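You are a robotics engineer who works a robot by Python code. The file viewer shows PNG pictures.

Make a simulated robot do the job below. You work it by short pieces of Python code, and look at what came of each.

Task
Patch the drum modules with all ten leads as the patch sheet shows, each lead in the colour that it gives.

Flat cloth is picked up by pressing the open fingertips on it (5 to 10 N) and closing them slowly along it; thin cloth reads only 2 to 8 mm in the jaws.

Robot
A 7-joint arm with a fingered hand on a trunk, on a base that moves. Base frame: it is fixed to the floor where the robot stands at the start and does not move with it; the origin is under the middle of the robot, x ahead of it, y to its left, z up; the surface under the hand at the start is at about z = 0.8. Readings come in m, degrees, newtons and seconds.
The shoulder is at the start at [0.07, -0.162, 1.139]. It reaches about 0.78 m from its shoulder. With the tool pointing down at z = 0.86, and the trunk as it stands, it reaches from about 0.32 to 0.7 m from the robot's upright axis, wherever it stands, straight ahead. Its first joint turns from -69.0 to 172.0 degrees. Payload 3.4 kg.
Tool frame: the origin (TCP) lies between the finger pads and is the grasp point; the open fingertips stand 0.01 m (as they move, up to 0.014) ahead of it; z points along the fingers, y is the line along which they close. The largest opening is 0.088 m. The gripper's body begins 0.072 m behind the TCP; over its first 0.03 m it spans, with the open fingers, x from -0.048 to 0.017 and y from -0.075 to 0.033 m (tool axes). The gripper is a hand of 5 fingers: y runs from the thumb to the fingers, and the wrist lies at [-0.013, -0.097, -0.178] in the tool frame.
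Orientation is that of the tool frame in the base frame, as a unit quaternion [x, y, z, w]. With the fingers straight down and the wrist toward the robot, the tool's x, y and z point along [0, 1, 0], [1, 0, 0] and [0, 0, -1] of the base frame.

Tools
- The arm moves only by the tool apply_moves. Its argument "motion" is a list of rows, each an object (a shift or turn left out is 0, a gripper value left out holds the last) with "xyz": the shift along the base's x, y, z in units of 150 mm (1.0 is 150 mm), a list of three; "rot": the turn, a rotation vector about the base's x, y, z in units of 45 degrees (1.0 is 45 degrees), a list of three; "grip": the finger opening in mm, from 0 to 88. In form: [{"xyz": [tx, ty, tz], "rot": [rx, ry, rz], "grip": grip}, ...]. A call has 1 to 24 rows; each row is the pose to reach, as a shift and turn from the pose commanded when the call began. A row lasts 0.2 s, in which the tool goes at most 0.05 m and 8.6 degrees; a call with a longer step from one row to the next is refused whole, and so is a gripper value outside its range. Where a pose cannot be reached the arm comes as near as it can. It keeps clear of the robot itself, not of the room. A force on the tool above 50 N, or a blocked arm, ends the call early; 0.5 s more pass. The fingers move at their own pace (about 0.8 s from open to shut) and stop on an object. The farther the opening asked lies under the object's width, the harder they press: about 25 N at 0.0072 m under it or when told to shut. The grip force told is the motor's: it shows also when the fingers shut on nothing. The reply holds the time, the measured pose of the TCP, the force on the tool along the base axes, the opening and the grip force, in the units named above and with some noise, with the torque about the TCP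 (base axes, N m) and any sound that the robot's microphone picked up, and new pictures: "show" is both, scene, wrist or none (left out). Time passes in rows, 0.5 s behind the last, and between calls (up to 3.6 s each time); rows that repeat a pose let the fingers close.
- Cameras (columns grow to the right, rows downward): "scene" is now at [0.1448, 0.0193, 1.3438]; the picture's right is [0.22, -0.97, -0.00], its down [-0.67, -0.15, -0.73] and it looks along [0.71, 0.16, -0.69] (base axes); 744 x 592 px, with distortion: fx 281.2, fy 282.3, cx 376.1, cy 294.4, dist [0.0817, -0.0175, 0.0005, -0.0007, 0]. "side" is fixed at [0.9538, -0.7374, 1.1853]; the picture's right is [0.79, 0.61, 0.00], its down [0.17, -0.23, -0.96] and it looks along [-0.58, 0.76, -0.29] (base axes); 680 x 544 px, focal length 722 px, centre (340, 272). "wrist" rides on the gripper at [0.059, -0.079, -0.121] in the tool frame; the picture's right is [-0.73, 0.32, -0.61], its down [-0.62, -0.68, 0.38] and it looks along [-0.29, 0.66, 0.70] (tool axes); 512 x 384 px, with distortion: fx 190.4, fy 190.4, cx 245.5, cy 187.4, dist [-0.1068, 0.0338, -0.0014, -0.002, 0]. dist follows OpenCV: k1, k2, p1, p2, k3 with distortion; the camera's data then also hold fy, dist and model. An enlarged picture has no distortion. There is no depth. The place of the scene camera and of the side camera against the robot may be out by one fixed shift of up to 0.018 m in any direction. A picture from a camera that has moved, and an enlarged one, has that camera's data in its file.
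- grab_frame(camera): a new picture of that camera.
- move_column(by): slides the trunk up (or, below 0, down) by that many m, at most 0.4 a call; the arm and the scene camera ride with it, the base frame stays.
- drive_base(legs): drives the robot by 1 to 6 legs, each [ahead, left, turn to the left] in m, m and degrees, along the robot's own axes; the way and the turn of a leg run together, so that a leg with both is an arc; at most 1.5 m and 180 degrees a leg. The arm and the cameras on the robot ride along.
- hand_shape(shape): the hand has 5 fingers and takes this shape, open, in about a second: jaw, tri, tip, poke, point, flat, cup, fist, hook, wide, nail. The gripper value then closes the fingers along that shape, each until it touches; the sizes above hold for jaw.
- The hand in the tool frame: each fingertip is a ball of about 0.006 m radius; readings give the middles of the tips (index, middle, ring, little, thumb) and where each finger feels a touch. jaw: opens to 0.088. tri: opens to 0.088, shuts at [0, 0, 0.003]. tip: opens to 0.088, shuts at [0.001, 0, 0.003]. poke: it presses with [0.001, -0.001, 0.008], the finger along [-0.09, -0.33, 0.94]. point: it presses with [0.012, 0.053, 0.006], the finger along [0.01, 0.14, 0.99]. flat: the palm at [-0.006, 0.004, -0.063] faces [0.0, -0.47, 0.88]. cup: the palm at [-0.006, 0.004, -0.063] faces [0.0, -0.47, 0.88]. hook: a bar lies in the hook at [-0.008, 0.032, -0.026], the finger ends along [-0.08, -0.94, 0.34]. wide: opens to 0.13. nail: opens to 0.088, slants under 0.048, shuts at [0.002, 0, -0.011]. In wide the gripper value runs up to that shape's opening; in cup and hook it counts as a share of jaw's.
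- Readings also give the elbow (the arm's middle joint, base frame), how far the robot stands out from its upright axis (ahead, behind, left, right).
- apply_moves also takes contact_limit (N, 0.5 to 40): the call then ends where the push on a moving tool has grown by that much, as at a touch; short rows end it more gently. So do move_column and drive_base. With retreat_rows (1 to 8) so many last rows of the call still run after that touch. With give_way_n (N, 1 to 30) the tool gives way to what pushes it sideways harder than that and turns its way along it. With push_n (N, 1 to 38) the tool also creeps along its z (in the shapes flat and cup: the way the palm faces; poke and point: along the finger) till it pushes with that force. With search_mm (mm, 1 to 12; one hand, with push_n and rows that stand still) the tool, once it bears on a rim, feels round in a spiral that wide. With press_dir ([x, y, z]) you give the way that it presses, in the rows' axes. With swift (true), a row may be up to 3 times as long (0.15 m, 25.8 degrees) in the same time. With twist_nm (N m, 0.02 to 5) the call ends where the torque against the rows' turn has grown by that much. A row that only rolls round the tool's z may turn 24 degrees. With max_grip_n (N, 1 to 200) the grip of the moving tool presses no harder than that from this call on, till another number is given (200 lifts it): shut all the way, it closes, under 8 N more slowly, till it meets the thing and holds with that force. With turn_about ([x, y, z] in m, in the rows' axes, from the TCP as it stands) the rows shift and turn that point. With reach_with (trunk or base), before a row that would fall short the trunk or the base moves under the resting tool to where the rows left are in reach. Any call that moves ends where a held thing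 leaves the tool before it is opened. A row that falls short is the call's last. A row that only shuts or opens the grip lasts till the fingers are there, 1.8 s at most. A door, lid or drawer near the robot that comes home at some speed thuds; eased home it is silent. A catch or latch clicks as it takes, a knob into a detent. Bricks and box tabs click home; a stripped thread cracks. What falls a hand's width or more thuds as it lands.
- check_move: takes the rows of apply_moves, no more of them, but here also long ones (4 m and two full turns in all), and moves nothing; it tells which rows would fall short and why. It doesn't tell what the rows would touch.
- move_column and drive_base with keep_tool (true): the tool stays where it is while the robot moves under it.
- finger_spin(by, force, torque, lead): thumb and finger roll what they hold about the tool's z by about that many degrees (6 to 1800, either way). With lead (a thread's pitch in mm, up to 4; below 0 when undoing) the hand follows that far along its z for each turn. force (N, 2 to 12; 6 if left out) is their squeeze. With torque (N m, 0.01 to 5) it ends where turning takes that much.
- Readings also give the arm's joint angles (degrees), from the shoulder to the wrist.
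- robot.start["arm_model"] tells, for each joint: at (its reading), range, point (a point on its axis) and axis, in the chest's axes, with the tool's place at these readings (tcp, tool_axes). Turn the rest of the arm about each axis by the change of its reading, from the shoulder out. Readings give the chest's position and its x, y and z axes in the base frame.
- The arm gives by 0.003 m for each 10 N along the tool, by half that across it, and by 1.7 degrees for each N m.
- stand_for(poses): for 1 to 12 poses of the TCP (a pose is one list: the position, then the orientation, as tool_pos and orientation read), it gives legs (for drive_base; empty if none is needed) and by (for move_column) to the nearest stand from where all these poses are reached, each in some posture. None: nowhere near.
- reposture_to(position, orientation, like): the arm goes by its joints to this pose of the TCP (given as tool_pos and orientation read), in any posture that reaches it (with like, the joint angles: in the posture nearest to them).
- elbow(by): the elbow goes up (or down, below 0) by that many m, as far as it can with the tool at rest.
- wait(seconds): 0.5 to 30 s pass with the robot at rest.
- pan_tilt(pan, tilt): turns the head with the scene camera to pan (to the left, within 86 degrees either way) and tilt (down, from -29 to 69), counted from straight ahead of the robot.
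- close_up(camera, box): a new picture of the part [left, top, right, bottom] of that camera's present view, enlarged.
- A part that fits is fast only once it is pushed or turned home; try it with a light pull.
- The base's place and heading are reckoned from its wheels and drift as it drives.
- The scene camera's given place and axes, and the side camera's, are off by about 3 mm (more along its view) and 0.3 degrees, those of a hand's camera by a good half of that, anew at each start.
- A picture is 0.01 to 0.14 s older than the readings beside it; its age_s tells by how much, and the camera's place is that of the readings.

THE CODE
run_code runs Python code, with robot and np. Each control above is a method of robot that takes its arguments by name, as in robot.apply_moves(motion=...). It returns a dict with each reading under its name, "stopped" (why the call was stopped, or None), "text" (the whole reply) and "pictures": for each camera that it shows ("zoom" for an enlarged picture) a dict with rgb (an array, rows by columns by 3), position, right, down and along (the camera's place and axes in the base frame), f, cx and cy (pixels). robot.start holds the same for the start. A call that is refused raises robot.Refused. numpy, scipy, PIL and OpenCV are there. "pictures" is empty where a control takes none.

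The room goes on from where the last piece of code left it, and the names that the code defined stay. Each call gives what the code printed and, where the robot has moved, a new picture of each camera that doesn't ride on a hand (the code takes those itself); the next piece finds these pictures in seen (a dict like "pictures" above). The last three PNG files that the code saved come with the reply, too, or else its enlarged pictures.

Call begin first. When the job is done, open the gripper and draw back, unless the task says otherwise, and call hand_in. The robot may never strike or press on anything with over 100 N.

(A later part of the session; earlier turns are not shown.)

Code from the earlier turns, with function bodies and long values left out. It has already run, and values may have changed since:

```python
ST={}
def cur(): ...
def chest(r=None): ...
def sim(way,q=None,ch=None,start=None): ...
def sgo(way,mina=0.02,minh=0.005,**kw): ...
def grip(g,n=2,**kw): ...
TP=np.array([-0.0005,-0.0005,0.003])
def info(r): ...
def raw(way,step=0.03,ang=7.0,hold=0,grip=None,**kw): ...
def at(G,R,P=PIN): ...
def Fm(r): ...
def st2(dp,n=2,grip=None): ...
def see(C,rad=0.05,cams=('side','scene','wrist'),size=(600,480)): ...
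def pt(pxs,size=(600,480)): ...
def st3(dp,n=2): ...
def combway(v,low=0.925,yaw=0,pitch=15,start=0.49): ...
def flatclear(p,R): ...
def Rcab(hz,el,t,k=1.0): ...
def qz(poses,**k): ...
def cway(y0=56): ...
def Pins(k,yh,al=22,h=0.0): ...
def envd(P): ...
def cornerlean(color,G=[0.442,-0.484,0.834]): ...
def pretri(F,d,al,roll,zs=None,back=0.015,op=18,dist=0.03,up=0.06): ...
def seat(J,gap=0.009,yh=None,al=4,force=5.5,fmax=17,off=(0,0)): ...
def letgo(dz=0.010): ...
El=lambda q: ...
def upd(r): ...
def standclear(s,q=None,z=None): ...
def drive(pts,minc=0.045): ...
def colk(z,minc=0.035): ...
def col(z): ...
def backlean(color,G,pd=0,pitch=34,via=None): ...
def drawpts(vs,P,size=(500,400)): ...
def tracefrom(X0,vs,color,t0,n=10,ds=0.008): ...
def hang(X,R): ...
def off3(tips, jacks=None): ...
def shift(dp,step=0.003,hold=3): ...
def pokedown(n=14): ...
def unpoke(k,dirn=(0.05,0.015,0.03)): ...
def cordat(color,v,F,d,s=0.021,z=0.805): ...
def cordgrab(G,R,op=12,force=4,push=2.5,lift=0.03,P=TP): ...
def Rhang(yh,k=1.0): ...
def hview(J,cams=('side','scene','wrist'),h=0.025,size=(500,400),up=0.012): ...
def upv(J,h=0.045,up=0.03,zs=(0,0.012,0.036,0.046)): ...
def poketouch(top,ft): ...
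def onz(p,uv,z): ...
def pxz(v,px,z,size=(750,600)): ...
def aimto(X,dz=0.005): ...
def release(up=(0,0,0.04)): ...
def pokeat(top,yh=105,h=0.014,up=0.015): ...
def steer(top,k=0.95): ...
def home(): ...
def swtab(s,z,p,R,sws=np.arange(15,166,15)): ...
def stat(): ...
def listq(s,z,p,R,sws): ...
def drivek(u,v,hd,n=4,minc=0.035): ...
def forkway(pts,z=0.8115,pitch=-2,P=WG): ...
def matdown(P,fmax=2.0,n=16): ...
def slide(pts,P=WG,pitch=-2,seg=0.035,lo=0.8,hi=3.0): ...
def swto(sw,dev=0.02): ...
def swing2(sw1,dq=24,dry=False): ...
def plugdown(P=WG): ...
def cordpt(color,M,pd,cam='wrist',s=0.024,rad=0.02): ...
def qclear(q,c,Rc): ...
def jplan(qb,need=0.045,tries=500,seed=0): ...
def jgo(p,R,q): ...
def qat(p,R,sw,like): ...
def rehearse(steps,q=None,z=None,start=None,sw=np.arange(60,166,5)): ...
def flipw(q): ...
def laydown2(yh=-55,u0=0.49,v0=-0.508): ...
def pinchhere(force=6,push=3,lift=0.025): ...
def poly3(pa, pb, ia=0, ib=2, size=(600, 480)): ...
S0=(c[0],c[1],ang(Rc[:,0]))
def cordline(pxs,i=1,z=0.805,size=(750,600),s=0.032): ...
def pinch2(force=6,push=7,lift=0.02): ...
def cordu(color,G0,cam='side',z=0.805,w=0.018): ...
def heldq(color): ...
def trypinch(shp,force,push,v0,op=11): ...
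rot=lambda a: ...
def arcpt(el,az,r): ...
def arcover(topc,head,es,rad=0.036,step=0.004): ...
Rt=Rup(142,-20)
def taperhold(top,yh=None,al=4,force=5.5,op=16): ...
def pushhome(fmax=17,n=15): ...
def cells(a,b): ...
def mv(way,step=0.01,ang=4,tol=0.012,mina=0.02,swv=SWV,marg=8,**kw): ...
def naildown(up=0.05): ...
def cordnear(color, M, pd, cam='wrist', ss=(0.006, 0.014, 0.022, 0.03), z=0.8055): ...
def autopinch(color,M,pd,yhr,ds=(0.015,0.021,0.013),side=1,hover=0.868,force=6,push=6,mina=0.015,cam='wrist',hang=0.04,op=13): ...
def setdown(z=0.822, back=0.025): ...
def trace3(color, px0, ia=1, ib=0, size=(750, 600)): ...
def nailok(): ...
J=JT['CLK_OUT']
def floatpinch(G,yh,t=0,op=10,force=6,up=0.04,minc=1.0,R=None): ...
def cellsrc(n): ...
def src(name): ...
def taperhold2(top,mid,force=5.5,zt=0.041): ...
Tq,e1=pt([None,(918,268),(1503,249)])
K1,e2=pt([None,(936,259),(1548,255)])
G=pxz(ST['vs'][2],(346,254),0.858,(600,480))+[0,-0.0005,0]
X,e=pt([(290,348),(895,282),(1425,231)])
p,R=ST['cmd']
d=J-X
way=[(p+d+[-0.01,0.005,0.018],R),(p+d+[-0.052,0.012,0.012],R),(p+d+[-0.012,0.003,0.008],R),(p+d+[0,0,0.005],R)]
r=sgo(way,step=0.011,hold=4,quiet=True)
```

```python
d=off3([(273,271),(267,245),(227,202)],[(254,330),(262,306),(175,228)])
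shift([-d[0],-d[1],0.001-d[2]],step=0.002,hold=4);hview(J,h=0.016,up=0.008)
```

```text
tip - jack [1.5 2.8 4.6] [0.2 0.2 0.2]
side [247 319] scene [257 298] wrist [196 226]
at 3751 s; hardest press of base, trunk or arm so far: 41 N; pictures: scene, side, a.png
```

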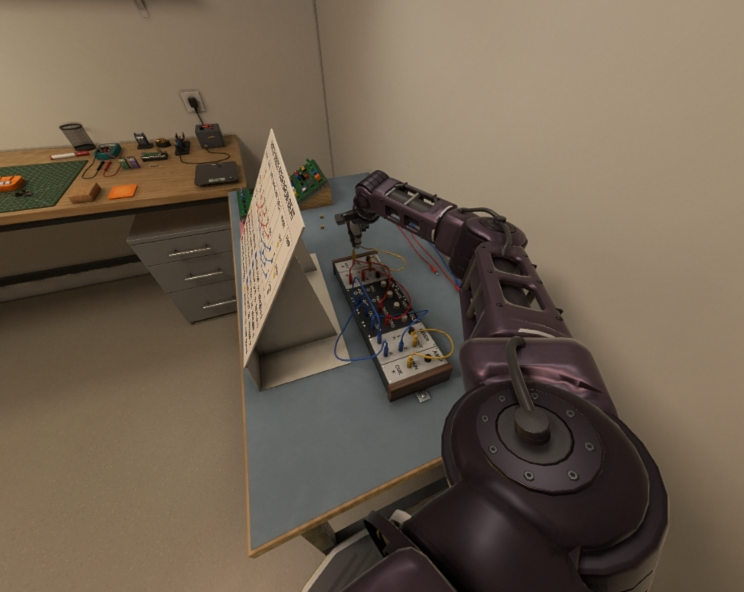

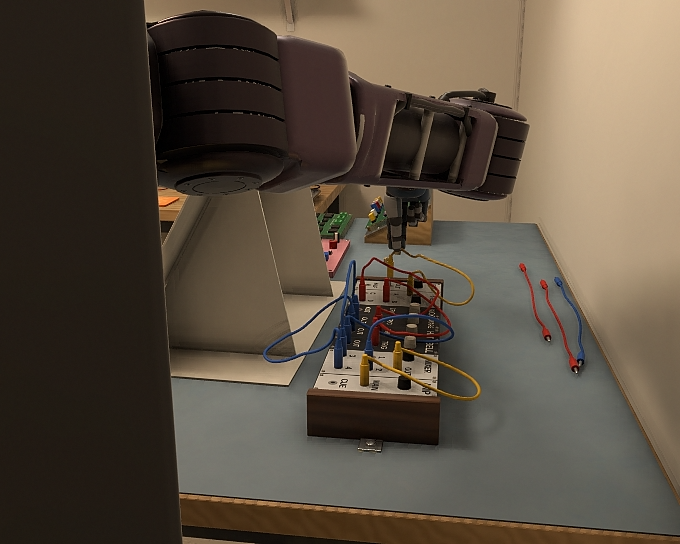

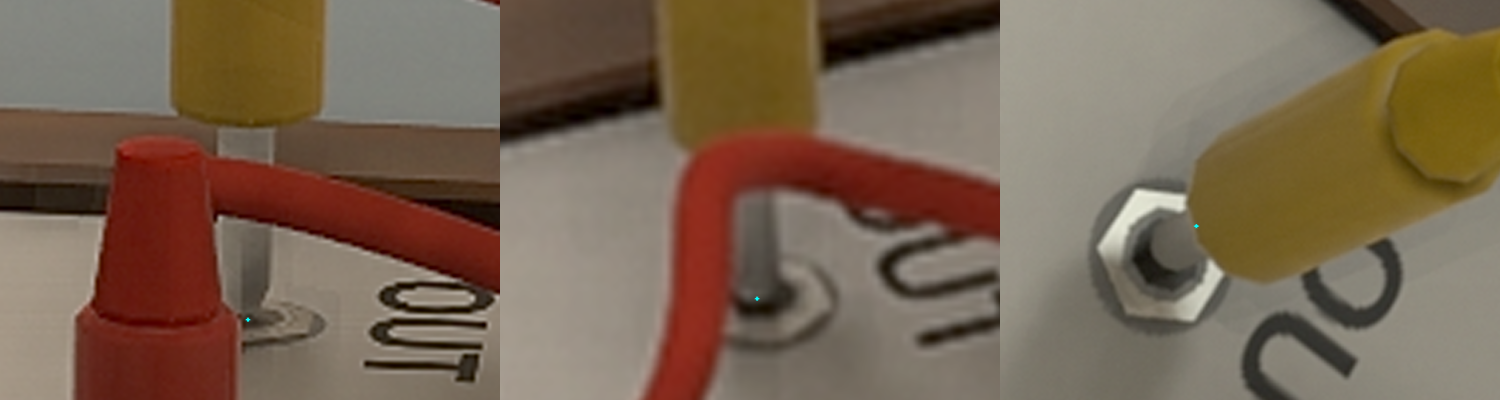

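```python
p,R=ST['cmd'];r=raw([(p+[0.0003,0,-0.004],R)],step=0.002,hold=2);print(Fm(r))
r=raw([(p+[0.0003,0,-0.007],R)],step=0.0015,hold=3);print(Fm(r));info(r);upv(J,h=0.04,up=0.032)
```

```text
[0.0624 0.1014 0.3203]
[-0.0633 -0.007  -0.3401]
w 0.0000 g 5.8 F [ 0.5  0.3 -0.5] tips [[6.2, -4.2, 1.2], [-7.7, 1.0, 2.4], [-0.8, -7.4, 1.2]] touch [None, None, None]  
side [246 391] scene [261 357] wrist [163 242]
at 3754 s; hardest press of base, trunk or arm so far: 41 N; pictures: scene, side, a.png
```

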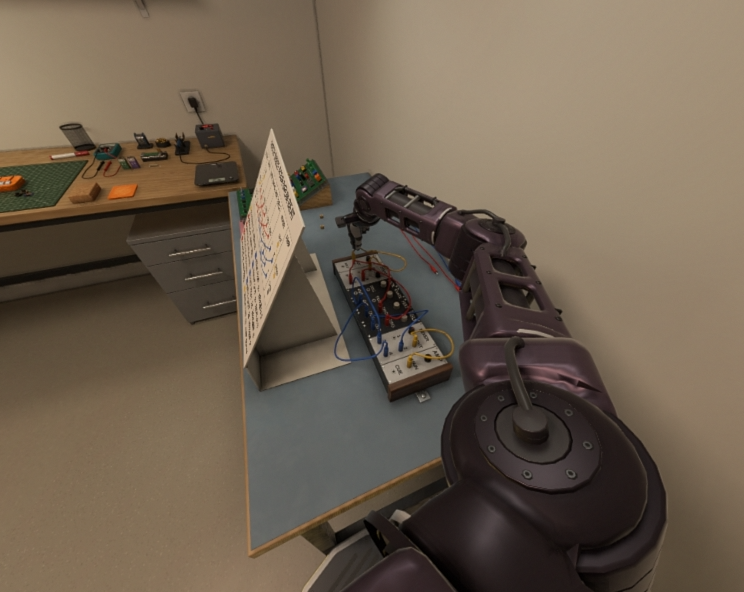

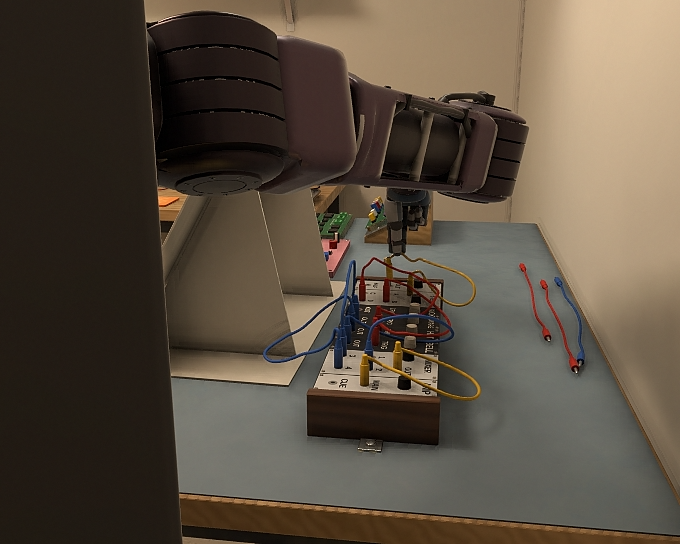

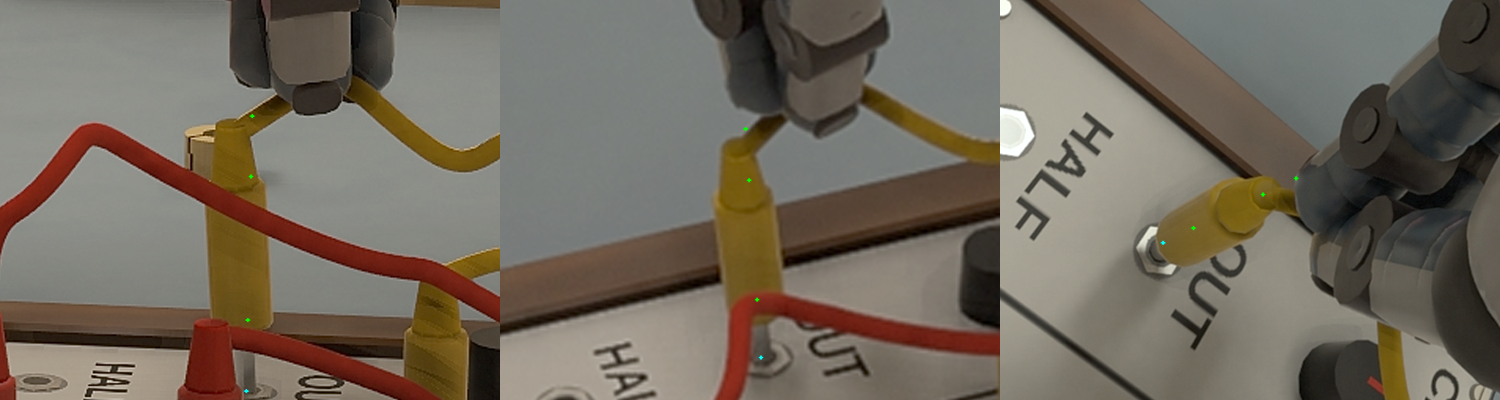

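```python
top=off3([(232,124),(235,148),(262,192)],[(250,391),(265,356),(152,250)])
p,R=ST['cmd'];r=raw([(p+[0.003,0,-0.002],R)],step=0.0012,hold=2);print(Fm(r))
r=raw([(p+[0.004,0,-0.005],R)],step=0.001,hold=3);print(Fm(r));info(r);upv(J,h=0.04,up=0.032)
```

```text
tip - jack [-3.2 -3.3 45.5] [0.3 0.4 0.7]
[-0.027  -0.3136  0.569 ]
[ 0.1041 -0.0412  0.2899]
w 0.0000 g 6.0 F [0.3 0.4 0.3] tips [[6.2, -4.2, 1.2], [-7.9, 0.9, 4.1], [-0.7, -7.9, 2.2]] touch [None, None, None]  
side [246 391] scene [261 357] wrist [162 245]
at 3756 s; hardest press of base, trunk or arm so far: 41 N; pictures: scene, side, a.png
```

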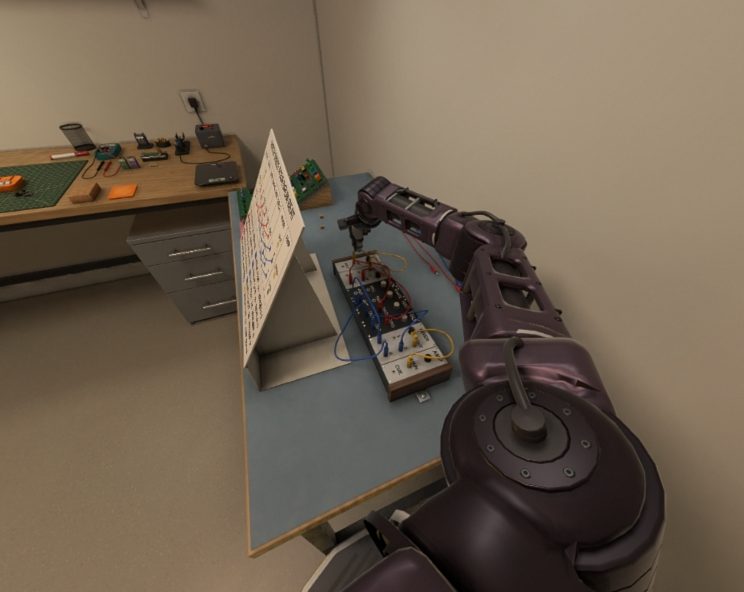

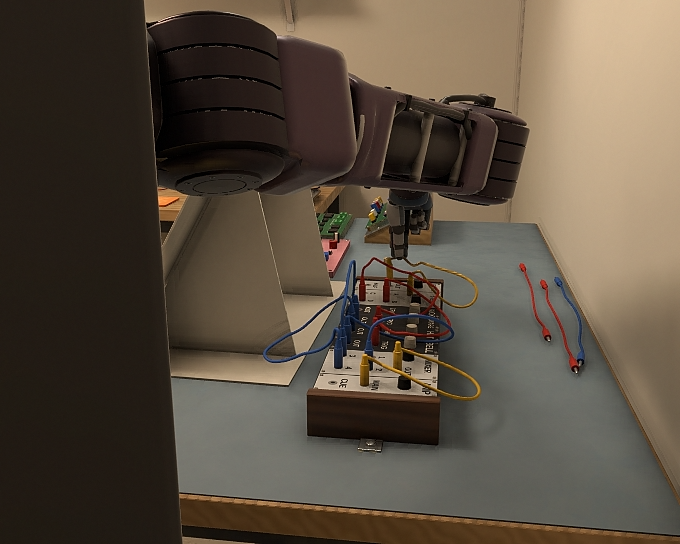

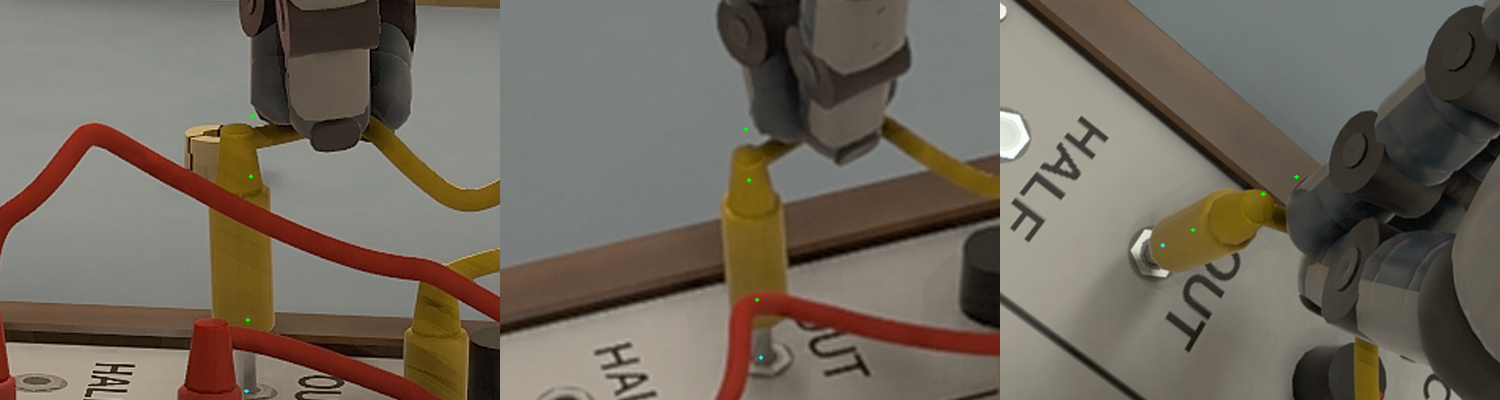

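```python
top=off3([(236,129),(247,154),(258,207)],[(250,391),(265,356),(148,251)])
p,R=ST['cmd'];d=np.r_[-top[:2]*0.9,0];r=raw([(p+d,R)],step=0.0012,hold=1)
for k in (1,2,3):
    r=raw([(p+d+[0,0,-0.0015*k],R)],step=0.0008,hold=2);print(Fm(r).round(2))
info(r);upv(J,h=0.04,up=0.032)
```

```text
tip - jack [-2.1 -5.9 45.6] [0.6 0.3 0.9]
[-0.45 -0.5   0.51]
[ 0.04 -0.04  0.83]
[0.12 0.3  1.21]
w 0.0000 g 6.5 F [-0.7  0.6  1.1] tips [[6.2, -4.2, 1.2], [-7.9, 0.9, 4.1], [-0.3, -6.5, 1.9]] touch [None, None, None]  
side [246 391] scene [261 357] wrist [165 242]
at 3762 s; hardest press of base, trunk or arm so far: 41 N; pictures: scene, side, a.png
```

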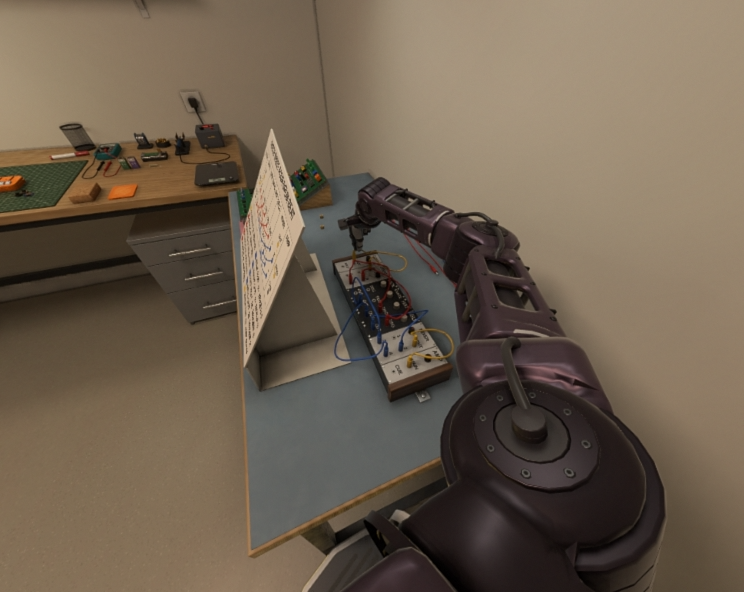

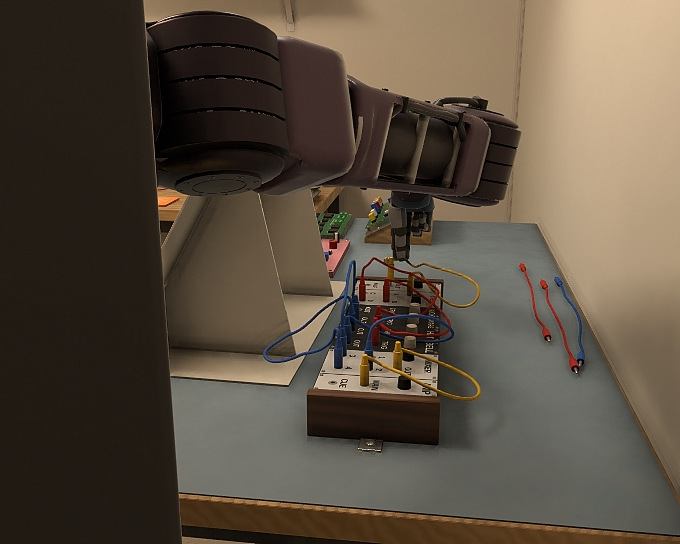

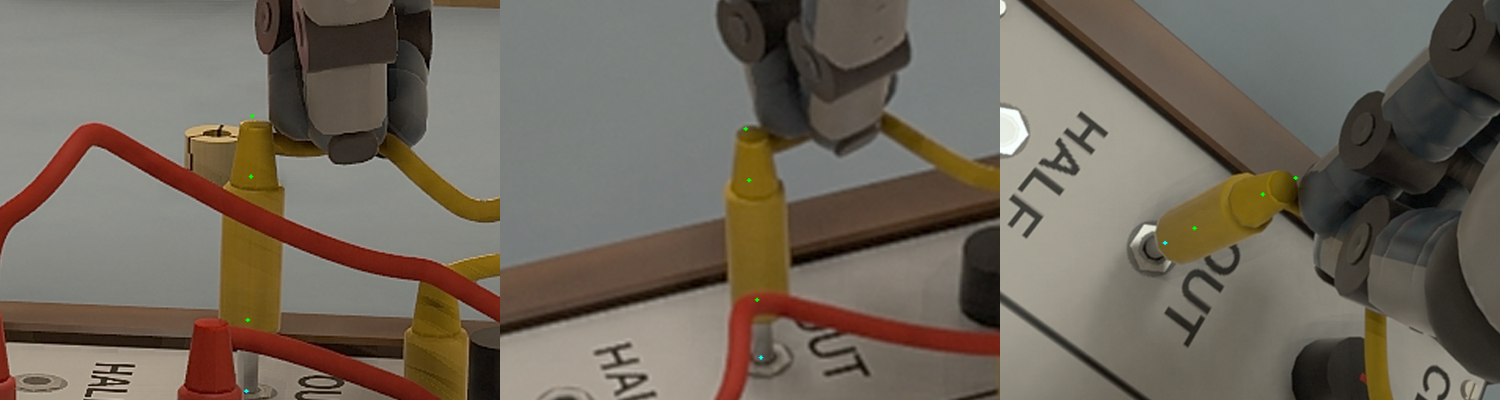

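```python
top=off3([(255,124),(251,134),(282,186)],[(250,391),(265,356),(151,247)])
p,R=ST['cmd']
for k in (1,2,3):
    r=raw([(p+[0,0,-0.0015*k],R)],step=0.0008,hold=2);f=Fm(r);print(f.round(2))
    if f[2]>3 or f[2]<0.5: break
info(r);upv(J,h=0.04,up=0.032)
```

```text
tip - jack [ 0.2  0.  44.8] [0.4 0.2 0.5]
[0.42 0.28 2.28]
[-0.12 -0.13  0.35]
w 0.0000 g 6.2 F [ 0.3  0.5 -0.2] tips [[6.9, -3.3, 2.7], [-7.2, -1.4, 2.7], [0.1, -4.3, 0.8]] touch [None, None, None]  
side [246 391] scene [261 357] wrist [163 243]
at 3764 s; hardest press of base, trunk or arm so far: 41 N; pictures: scene, side, a.png
```

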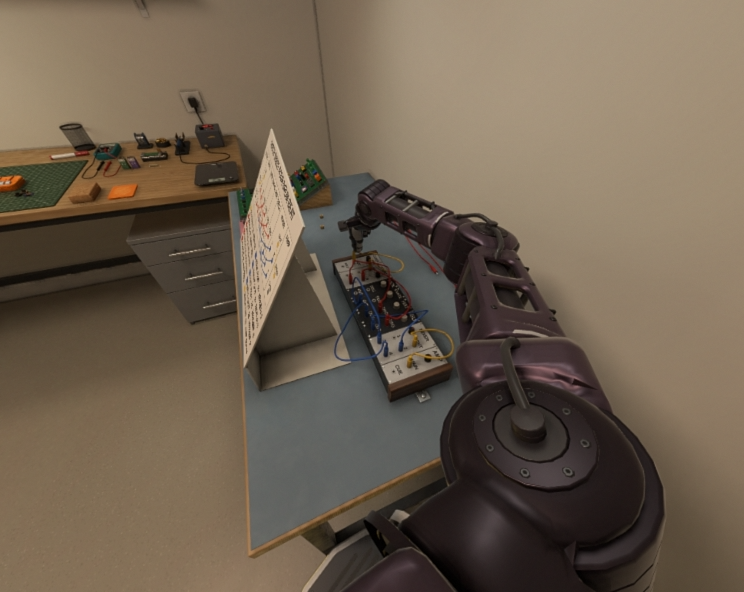

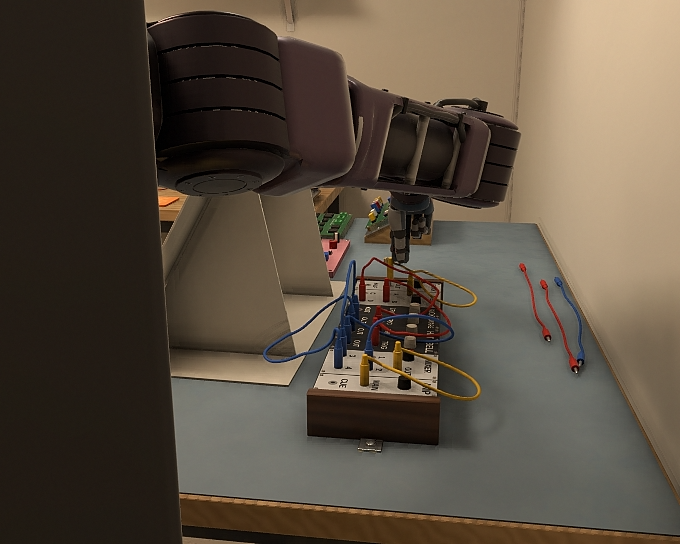

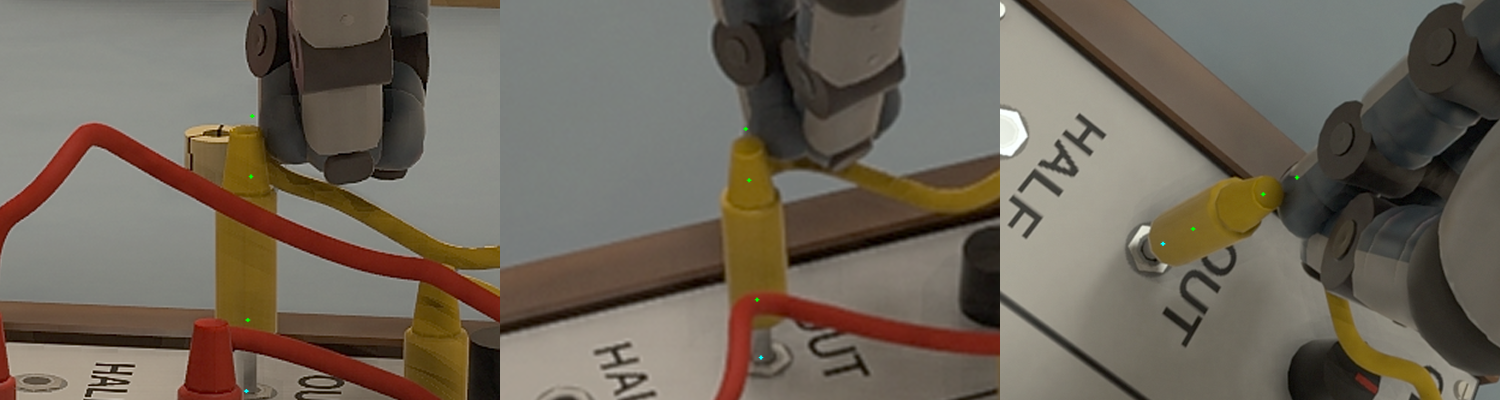

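```python
top=off3([(246,130),(247,146),(267,192)],[(250,391),(265,356),(149,248)])
r=shift([0.001,0,0.006],step=0.0015,hold=3);info(r);upv(J,h=0.04,up=0.032)
```

```text
tip - jack [-1.2 -2.2 44.3] [0.2 0.1 0.3]
w 0.0000 g 6.2 F [-0.3  0.3 -0.3] tips [[6.1, -0.5, 2.1], [-7.3, -0.4, 2.1], [0.2, -2.9, 1.1]] touch [None, None, None]  
side [246 391] scene [260 357] wrist [165 242]
at 3766 s; hardest press of base, trunk or arm so far: 41 N; pictures: scene, side, a.png
```

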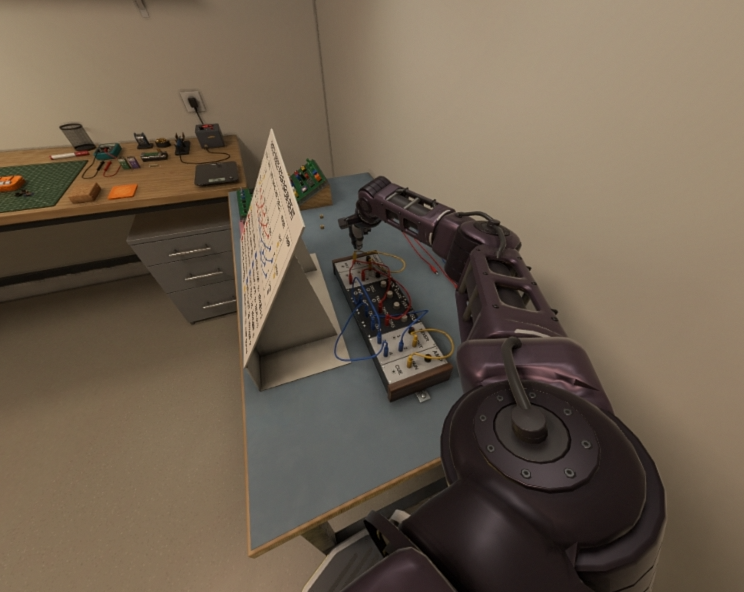

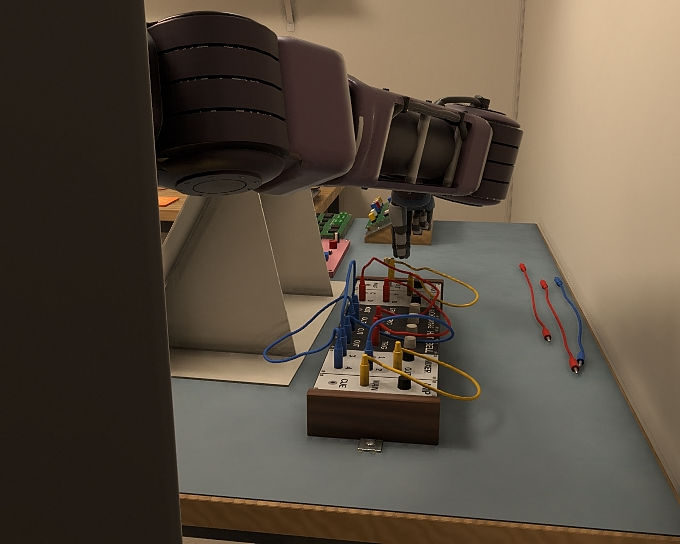

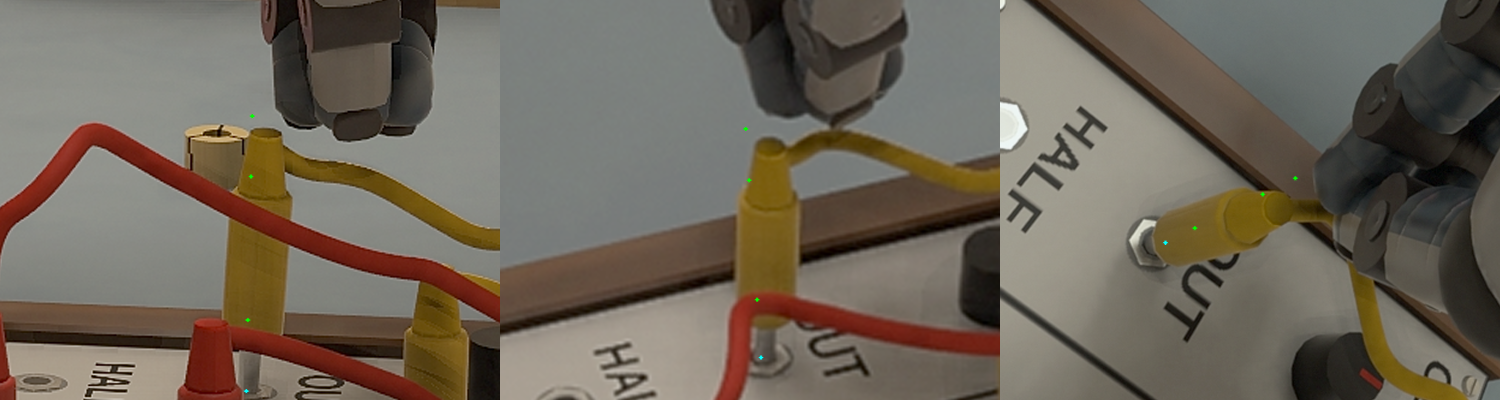

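```python
top=off3([(266,133),(270,146),(277,208)],[(250,391),(265,356),(149,243)])
pokeat(top,yh=97,up=0.025);stat()
```

```text
tip - jack [ 2.2 -3.3 44.3] [0.3 0.2 0.4]
{'q': array([ 52.,  72., -61.,  77.,  51., -28.,  42.]), 'arm': 0.098, 'hand': 0.093, 'marg': 31, 'err': 0.0, 'jump': 9, 'sw': 90}
t=3777 tcp [ 0.4026 -0.065   0.9045] F [-0.4  0.   0.9] w 0.0000 g 0.0 elb [ 0.542 -0.453  1.088] q [51, 72, -60, 78, 50, -29, 43] 
side [246 385] scene [260 353] wrist [153 293] 
z 1.151 sw 89 clear [0.103 0.091] [51, 72, -60, 78, 50, -29, 43] [ 0.403 -0.065  0.904]
at 3777 s; hardest press of base, trunk or arm so far: 41 N; pictures: scene, side, a.png
```

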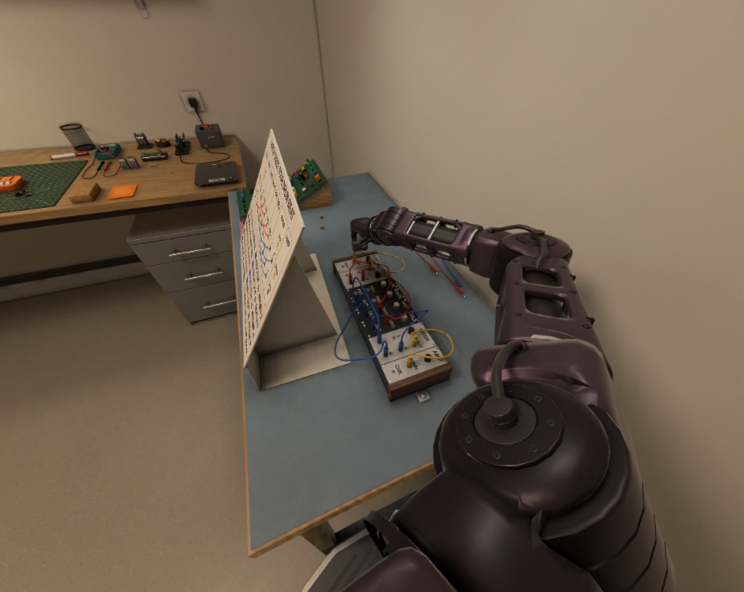

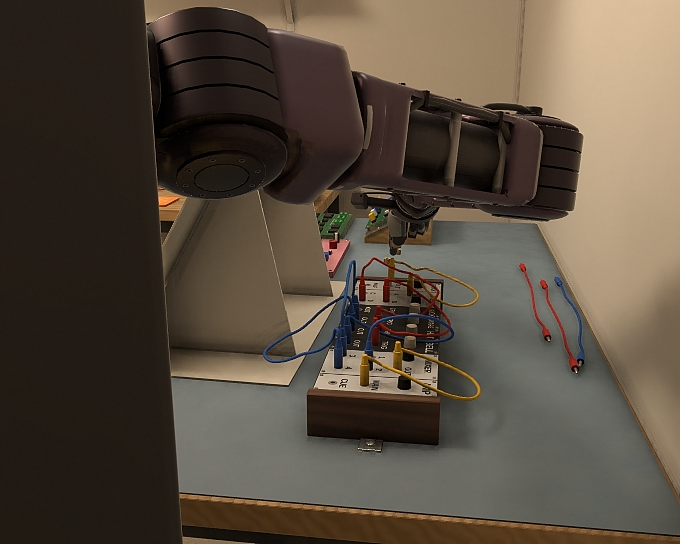

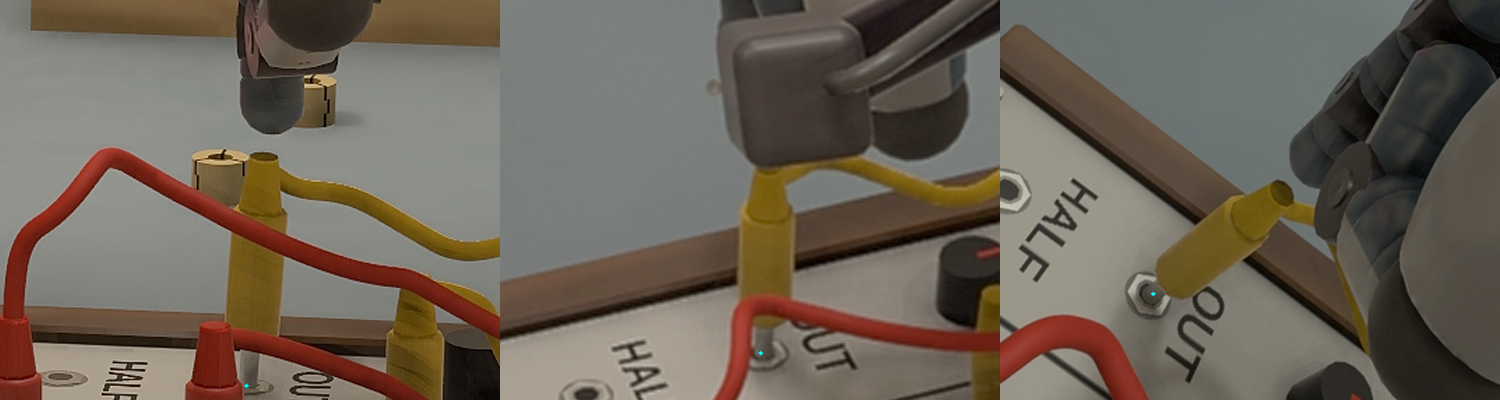

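```python
jk=[(250,386),None,(148,295)]
top=off3([(264,156),None,(281,193)],jk);ft=off3([(272,103),None,(322,157)],jk)
ok=poketouch(top+np.r_[top[:2]*0.05,0],ft);print(ok)
if ok:
    steer(top,1.0);s=pokedown();print('snap',s)
    if s: home()
upv(J)
```

```text
tip - jack [ 2.2 -3.4 44.5] [0.3 0.3]
tip - jack [ 3.2 -0.4 53.7] [0.4 0.4]
ft [ 1.3 -6.9 55.7] F [ 0.3  0.  -0.3] None 
ft [ 1.3 -5.7 54.7] F [-0.4  0.4 -0.1] None 
ft [ 1.8 -5.6 53.2] F [-0.   0.2 -0. ] None 
ft [ 0.9 -6.4 53.3] F [ 0.  -0.4 -0. ] None 
ft [ 1.3 -6.6 51.4] F [ 0.2 -0.1  0.3] None 
ft [ 2.1 -5.8 50.9] F [ 0.4  0.1 -0. ] None 
ft [ 1.9 -5.8 50.9] F [ 0.2 -0.   0.9] None 
ft [ 2.  -7.  49.5] F [0.2 0.1 1.9] [-0.1  0.8 -3.3] 
True
ft [ 1.6 -4.8 49.1] F [-0.1  0.   1.8] [-0.4  0.5 -4.8] 
ft [-2.6 -2.8 49.3] F [ 0.2 -0.6  1. ] [ 1.   1.  -4.1] 
ft [-1.1 -1.5 49. ] F [0.1 0.  2.9] [-0.3 -1.6 -4.4] 
ft [-1.  -5.2 49.4] F [-0.  -0.2  2.9] [-1.6  0.8 -4.7] 
ft [ 0.9 -7.3 49.7] F [0.3 0.8 4.2] [ 0.5  1.4 -3.8] 
ft [ 0.5 -9.6 48.7] F [0.5 1.3 6.1] [ 0.   0.2 -5.8] 
ft [ -0.8 -13.2  48.1] F [0.1 0.3 8.2] [-0.2  1.3 -4.3] 
ft [ -0.8 -12.3  47.1] F [-0.5 -0.7 10.7] [ 0.1  0.7 -3.7] 
ft [ -0.4 -13.7  47.1] F [-0.  -0.4 12.8] [-0.6  1.9 -4.2] 
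ft [  0.7 -14.5  46.8] F [ 0.4  1.3 14.8] [-0.5  1.  -4.4] 
ft [ -1.3 -13.9  47.6] F [ 0.3  1.1 14.7] [ 1.1  0.9 -3.5] 
ft [ -1.3 -13.8  47.4] F [ 0.2  0.9 17.2] [ 1.1  0.7 -3.5] 
ft [ -0.2 -13.5  47.7] F [ 0.4  0.2 18.9] [-0.5 -1.1 -3.5] 
snap False
side [247 359] scene [259 331] wrist [164 284]
at 3797 s; hardest press of base, trunk or arm so far: 41 N; pictures: scene, side, a.png
```

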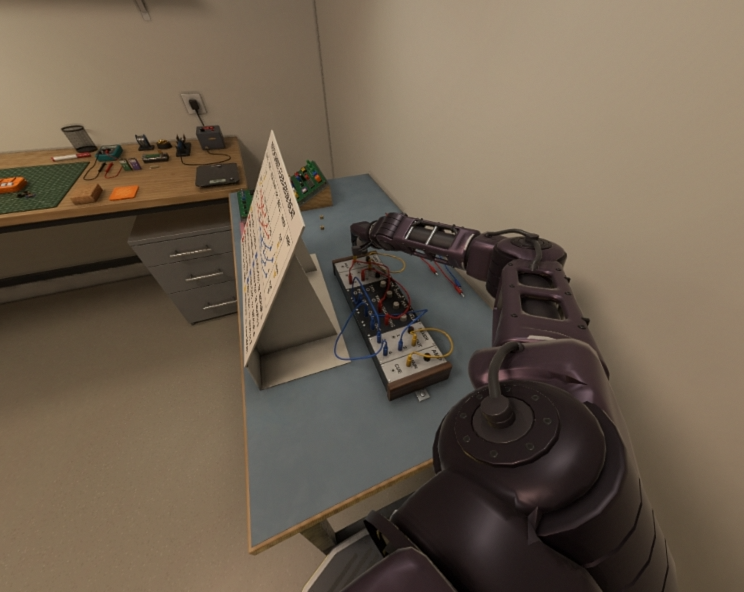

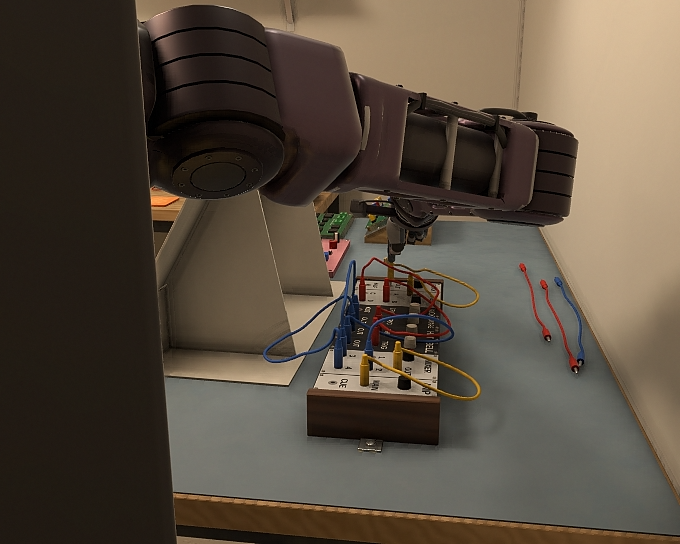

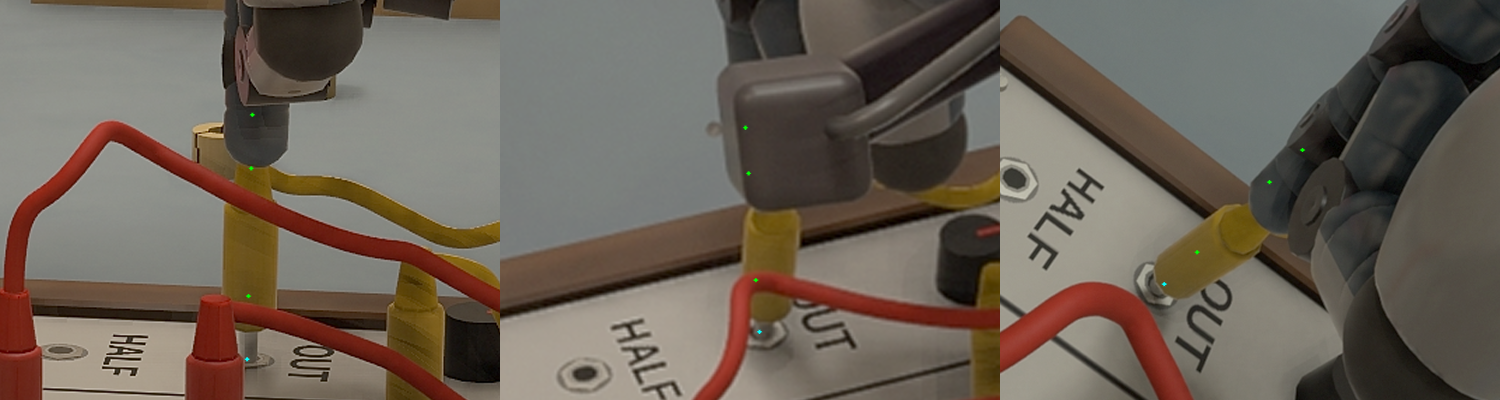

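```python
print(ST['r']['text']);src('st3');src('upd');src('chest')
for i in range(4):
    f=st3([0,0,2.5])
    if f[2]<5: break
stat();print(chest()[0],S0)
```

```text
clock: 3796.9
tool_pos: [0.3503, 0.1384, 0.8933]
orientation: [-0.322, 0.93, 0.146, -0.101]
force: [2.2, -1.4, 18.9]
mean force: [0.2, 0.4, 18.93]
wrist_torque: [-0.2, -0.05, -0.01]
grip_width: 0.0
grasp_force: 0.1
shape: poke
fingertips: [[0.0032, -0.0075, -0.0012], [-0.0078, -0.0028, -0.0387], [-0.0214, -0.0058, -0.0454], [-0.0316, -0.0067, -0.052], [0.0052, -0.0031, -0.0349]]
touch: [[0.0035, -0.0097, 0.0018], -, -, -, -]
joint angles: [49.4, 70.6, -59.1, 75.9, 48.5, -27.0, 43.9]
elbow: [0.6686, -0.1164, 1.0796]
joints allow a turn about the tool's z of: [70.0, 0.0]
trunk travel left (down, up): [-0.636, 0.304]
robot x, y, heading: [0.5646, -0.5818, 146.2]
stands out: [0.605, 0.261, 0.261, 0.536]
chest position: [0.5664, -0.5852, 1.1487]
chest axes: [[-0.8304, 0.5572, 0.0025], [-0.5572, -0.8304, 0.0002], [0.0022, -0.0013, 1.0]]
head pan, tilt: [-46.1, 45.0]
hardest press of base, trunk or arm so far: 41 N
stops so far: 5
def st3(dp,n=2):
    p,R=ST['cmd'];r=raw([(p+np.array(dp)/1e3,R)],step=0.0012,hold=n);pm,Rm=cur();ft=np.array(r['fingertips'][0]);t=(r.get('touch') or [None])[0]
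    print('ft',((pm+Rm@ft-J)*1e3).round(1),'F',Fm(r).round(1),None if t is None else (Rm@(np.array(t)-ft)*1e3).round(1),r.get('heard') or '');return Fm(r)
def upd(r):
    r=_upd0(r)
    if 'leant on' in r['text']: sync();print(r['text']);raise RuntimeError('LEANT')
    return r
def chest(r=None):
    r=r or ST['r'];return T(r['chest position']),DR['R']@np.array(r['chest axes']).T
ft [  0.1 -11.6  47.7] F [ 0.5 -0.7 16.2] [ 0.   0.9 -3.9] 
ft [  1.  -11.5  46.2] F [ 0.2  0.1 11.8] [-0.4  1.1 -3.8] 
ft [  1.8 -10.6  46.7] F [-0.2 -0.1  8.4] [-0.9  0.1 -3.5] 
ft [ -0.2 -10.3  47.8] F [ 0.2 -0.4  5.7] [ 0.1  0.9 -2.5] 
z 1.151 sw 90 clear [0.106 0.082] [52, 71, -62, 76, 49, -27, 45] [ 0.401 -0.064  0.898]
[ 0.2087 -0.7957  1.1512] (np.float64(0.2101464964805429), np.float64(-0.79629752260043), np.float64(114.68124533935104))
at 3802 s; hardest press of base, trunk or arm so far: 41 N; pictures: scene, side
```

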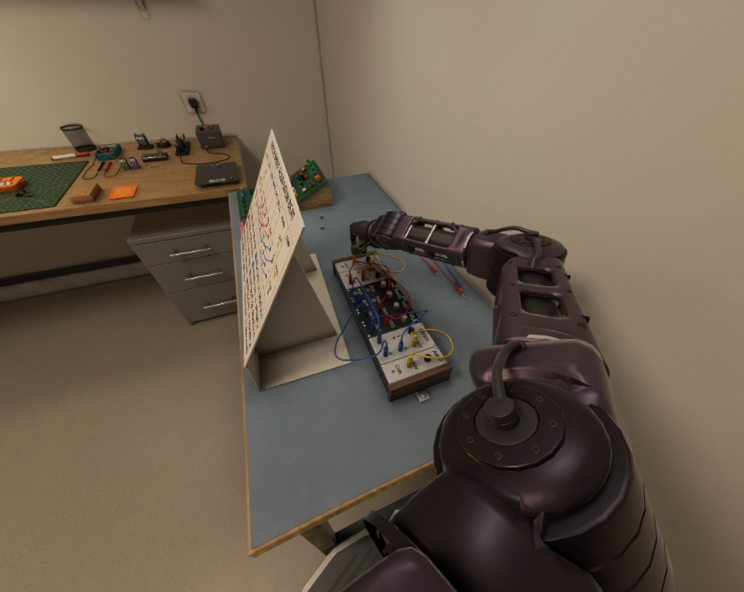

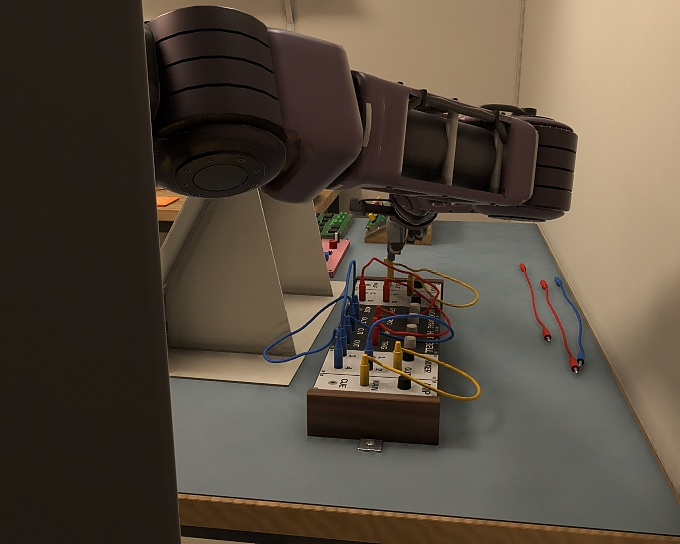

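```python
for i in range(3): f=st3([0,2.0,0])
upv(J,h=0.035,up=0.022,zs=(0,0.006,0.030,0.040))
```

```text
ft [ 1.1 -9.3 46.4] F [-0.4 -0.7  5.6] [-1.3  0.7 -3. ] 
ft [ 1.7 -6.  47.5] F [ 0.4 -0.1  4. ] [-0.6 -0.4 -5.3] 
ft [-0.3 -3.5 44.3] F [ 0.1 -0.2  3.2] [-0.2 -0.  -3. ] 
side [247 350] scene [258 323] wrist [169 275]
at 3805 s; hardest press of base, trunk or arm so far: 41 N; pictures: scene, side, a.png
```

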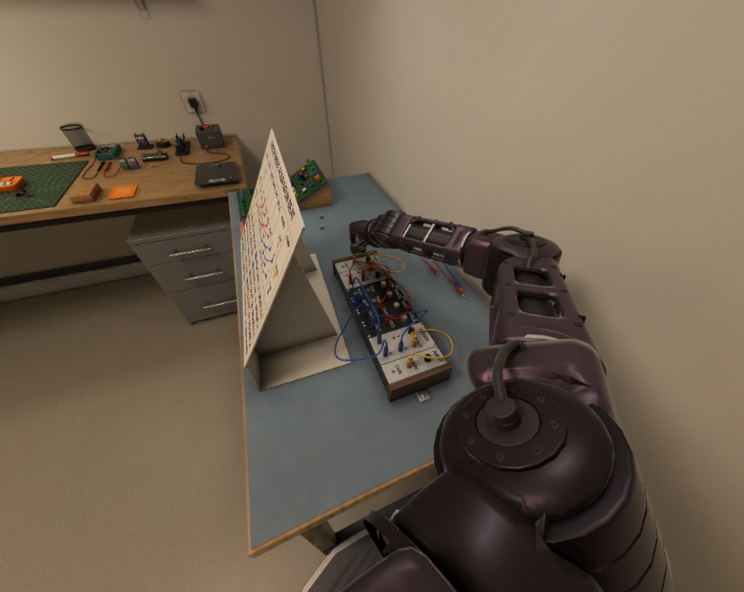

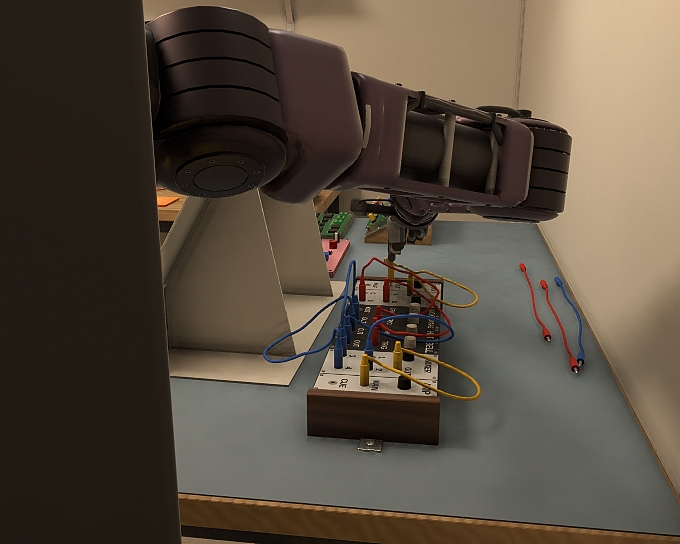

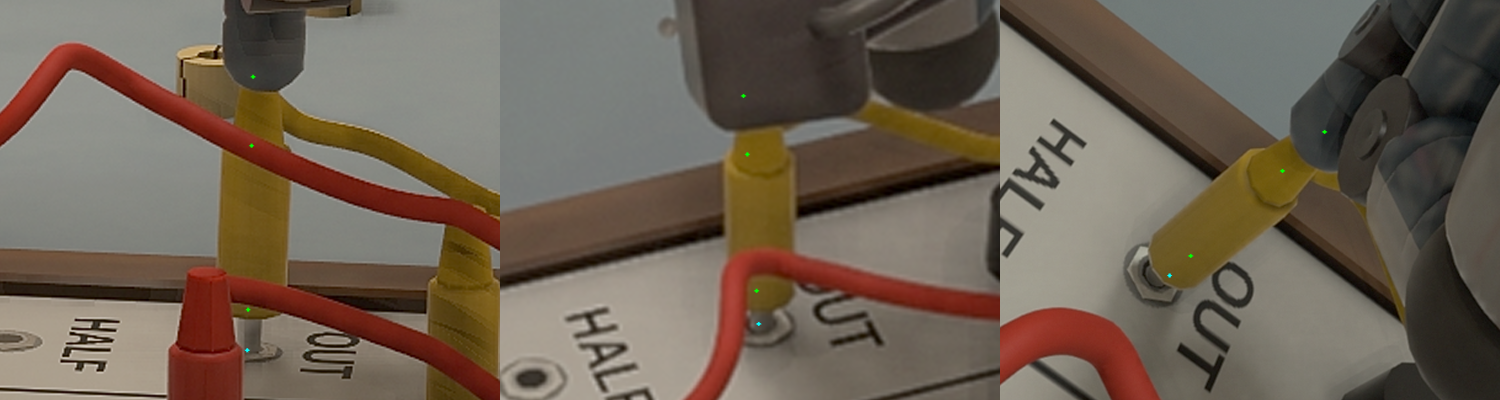

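```python
def ftnow():
    pm,Rm=cur();return (pm+Rm@np.array(ST['r']['fingertips'][0])-J)*1e3
def pokedown2(ref,n=16,fmax=15):
    for i in range(n):
        e=np.array(ref)-ftnow()[:2];e=np.clip(0.6*np.sign(e)*np.maximum(abs(e)-0.8,0),-1.5,1.5)
        f=st3([e[0],e[1],-1.5])
        if ST['r'].get('heard'): return True
        if f[2]>fmax or not (ST['r'].get('touch') or [None])[0] or np.hypot(f[0],f[1])>3.5: return False
s=pokedown2([0.0,-3.0]);print(s)
if s: home()
upv(J,h=0.035,up=0.022,zs=(0,0.024,0.034))
```

```text
ft [ 0.  -4.2 44.7] F [-0.1  0.4  4.7] [ 0.4  0.9 -3.5] 
ft [ 0.1 -5.2 46.1] F [0.2 0.7 5.8] [-0.4  1.4 -4.1] 
ft [ 1.  -5.1 44.9] F [0.1 1.4 7.7] [-1.5  0.4 -3. ] 
ft [-1.2 -5.1 43.8] F [-0.   0.4  7.9] [ 0.5  0.9 -3.3] 
ft [-0.3 -1.3 41.9] F [ 0.1 -0.1  8.3] [-1.1  0.  -3.4] 
ft [-0.8 -0.8 38.9] F [-0.5  0.4  7.4] [ 1.1 -0.4 -2.8] snap
True
ft [-0.2 -2.3 38.5] F [-0.2  0.   7.8] [ 0.1 -0.5 -4. ] 
ft [-0.2 -1.9 38.4] F [-0.5 -0.2  8.9] [ 0.6  0.5 -2.5] 
ft [-0.6 -2.4 38.2] F [-0.1  0.2 11.4] [ 0.6 -0.2 -2.4] 
side [247 350] scene [258 323] wrist [168 277]
at 3814 s; hardest press of base, trunk or arm so far: 41 N; pictures: scene, side, a.png
```

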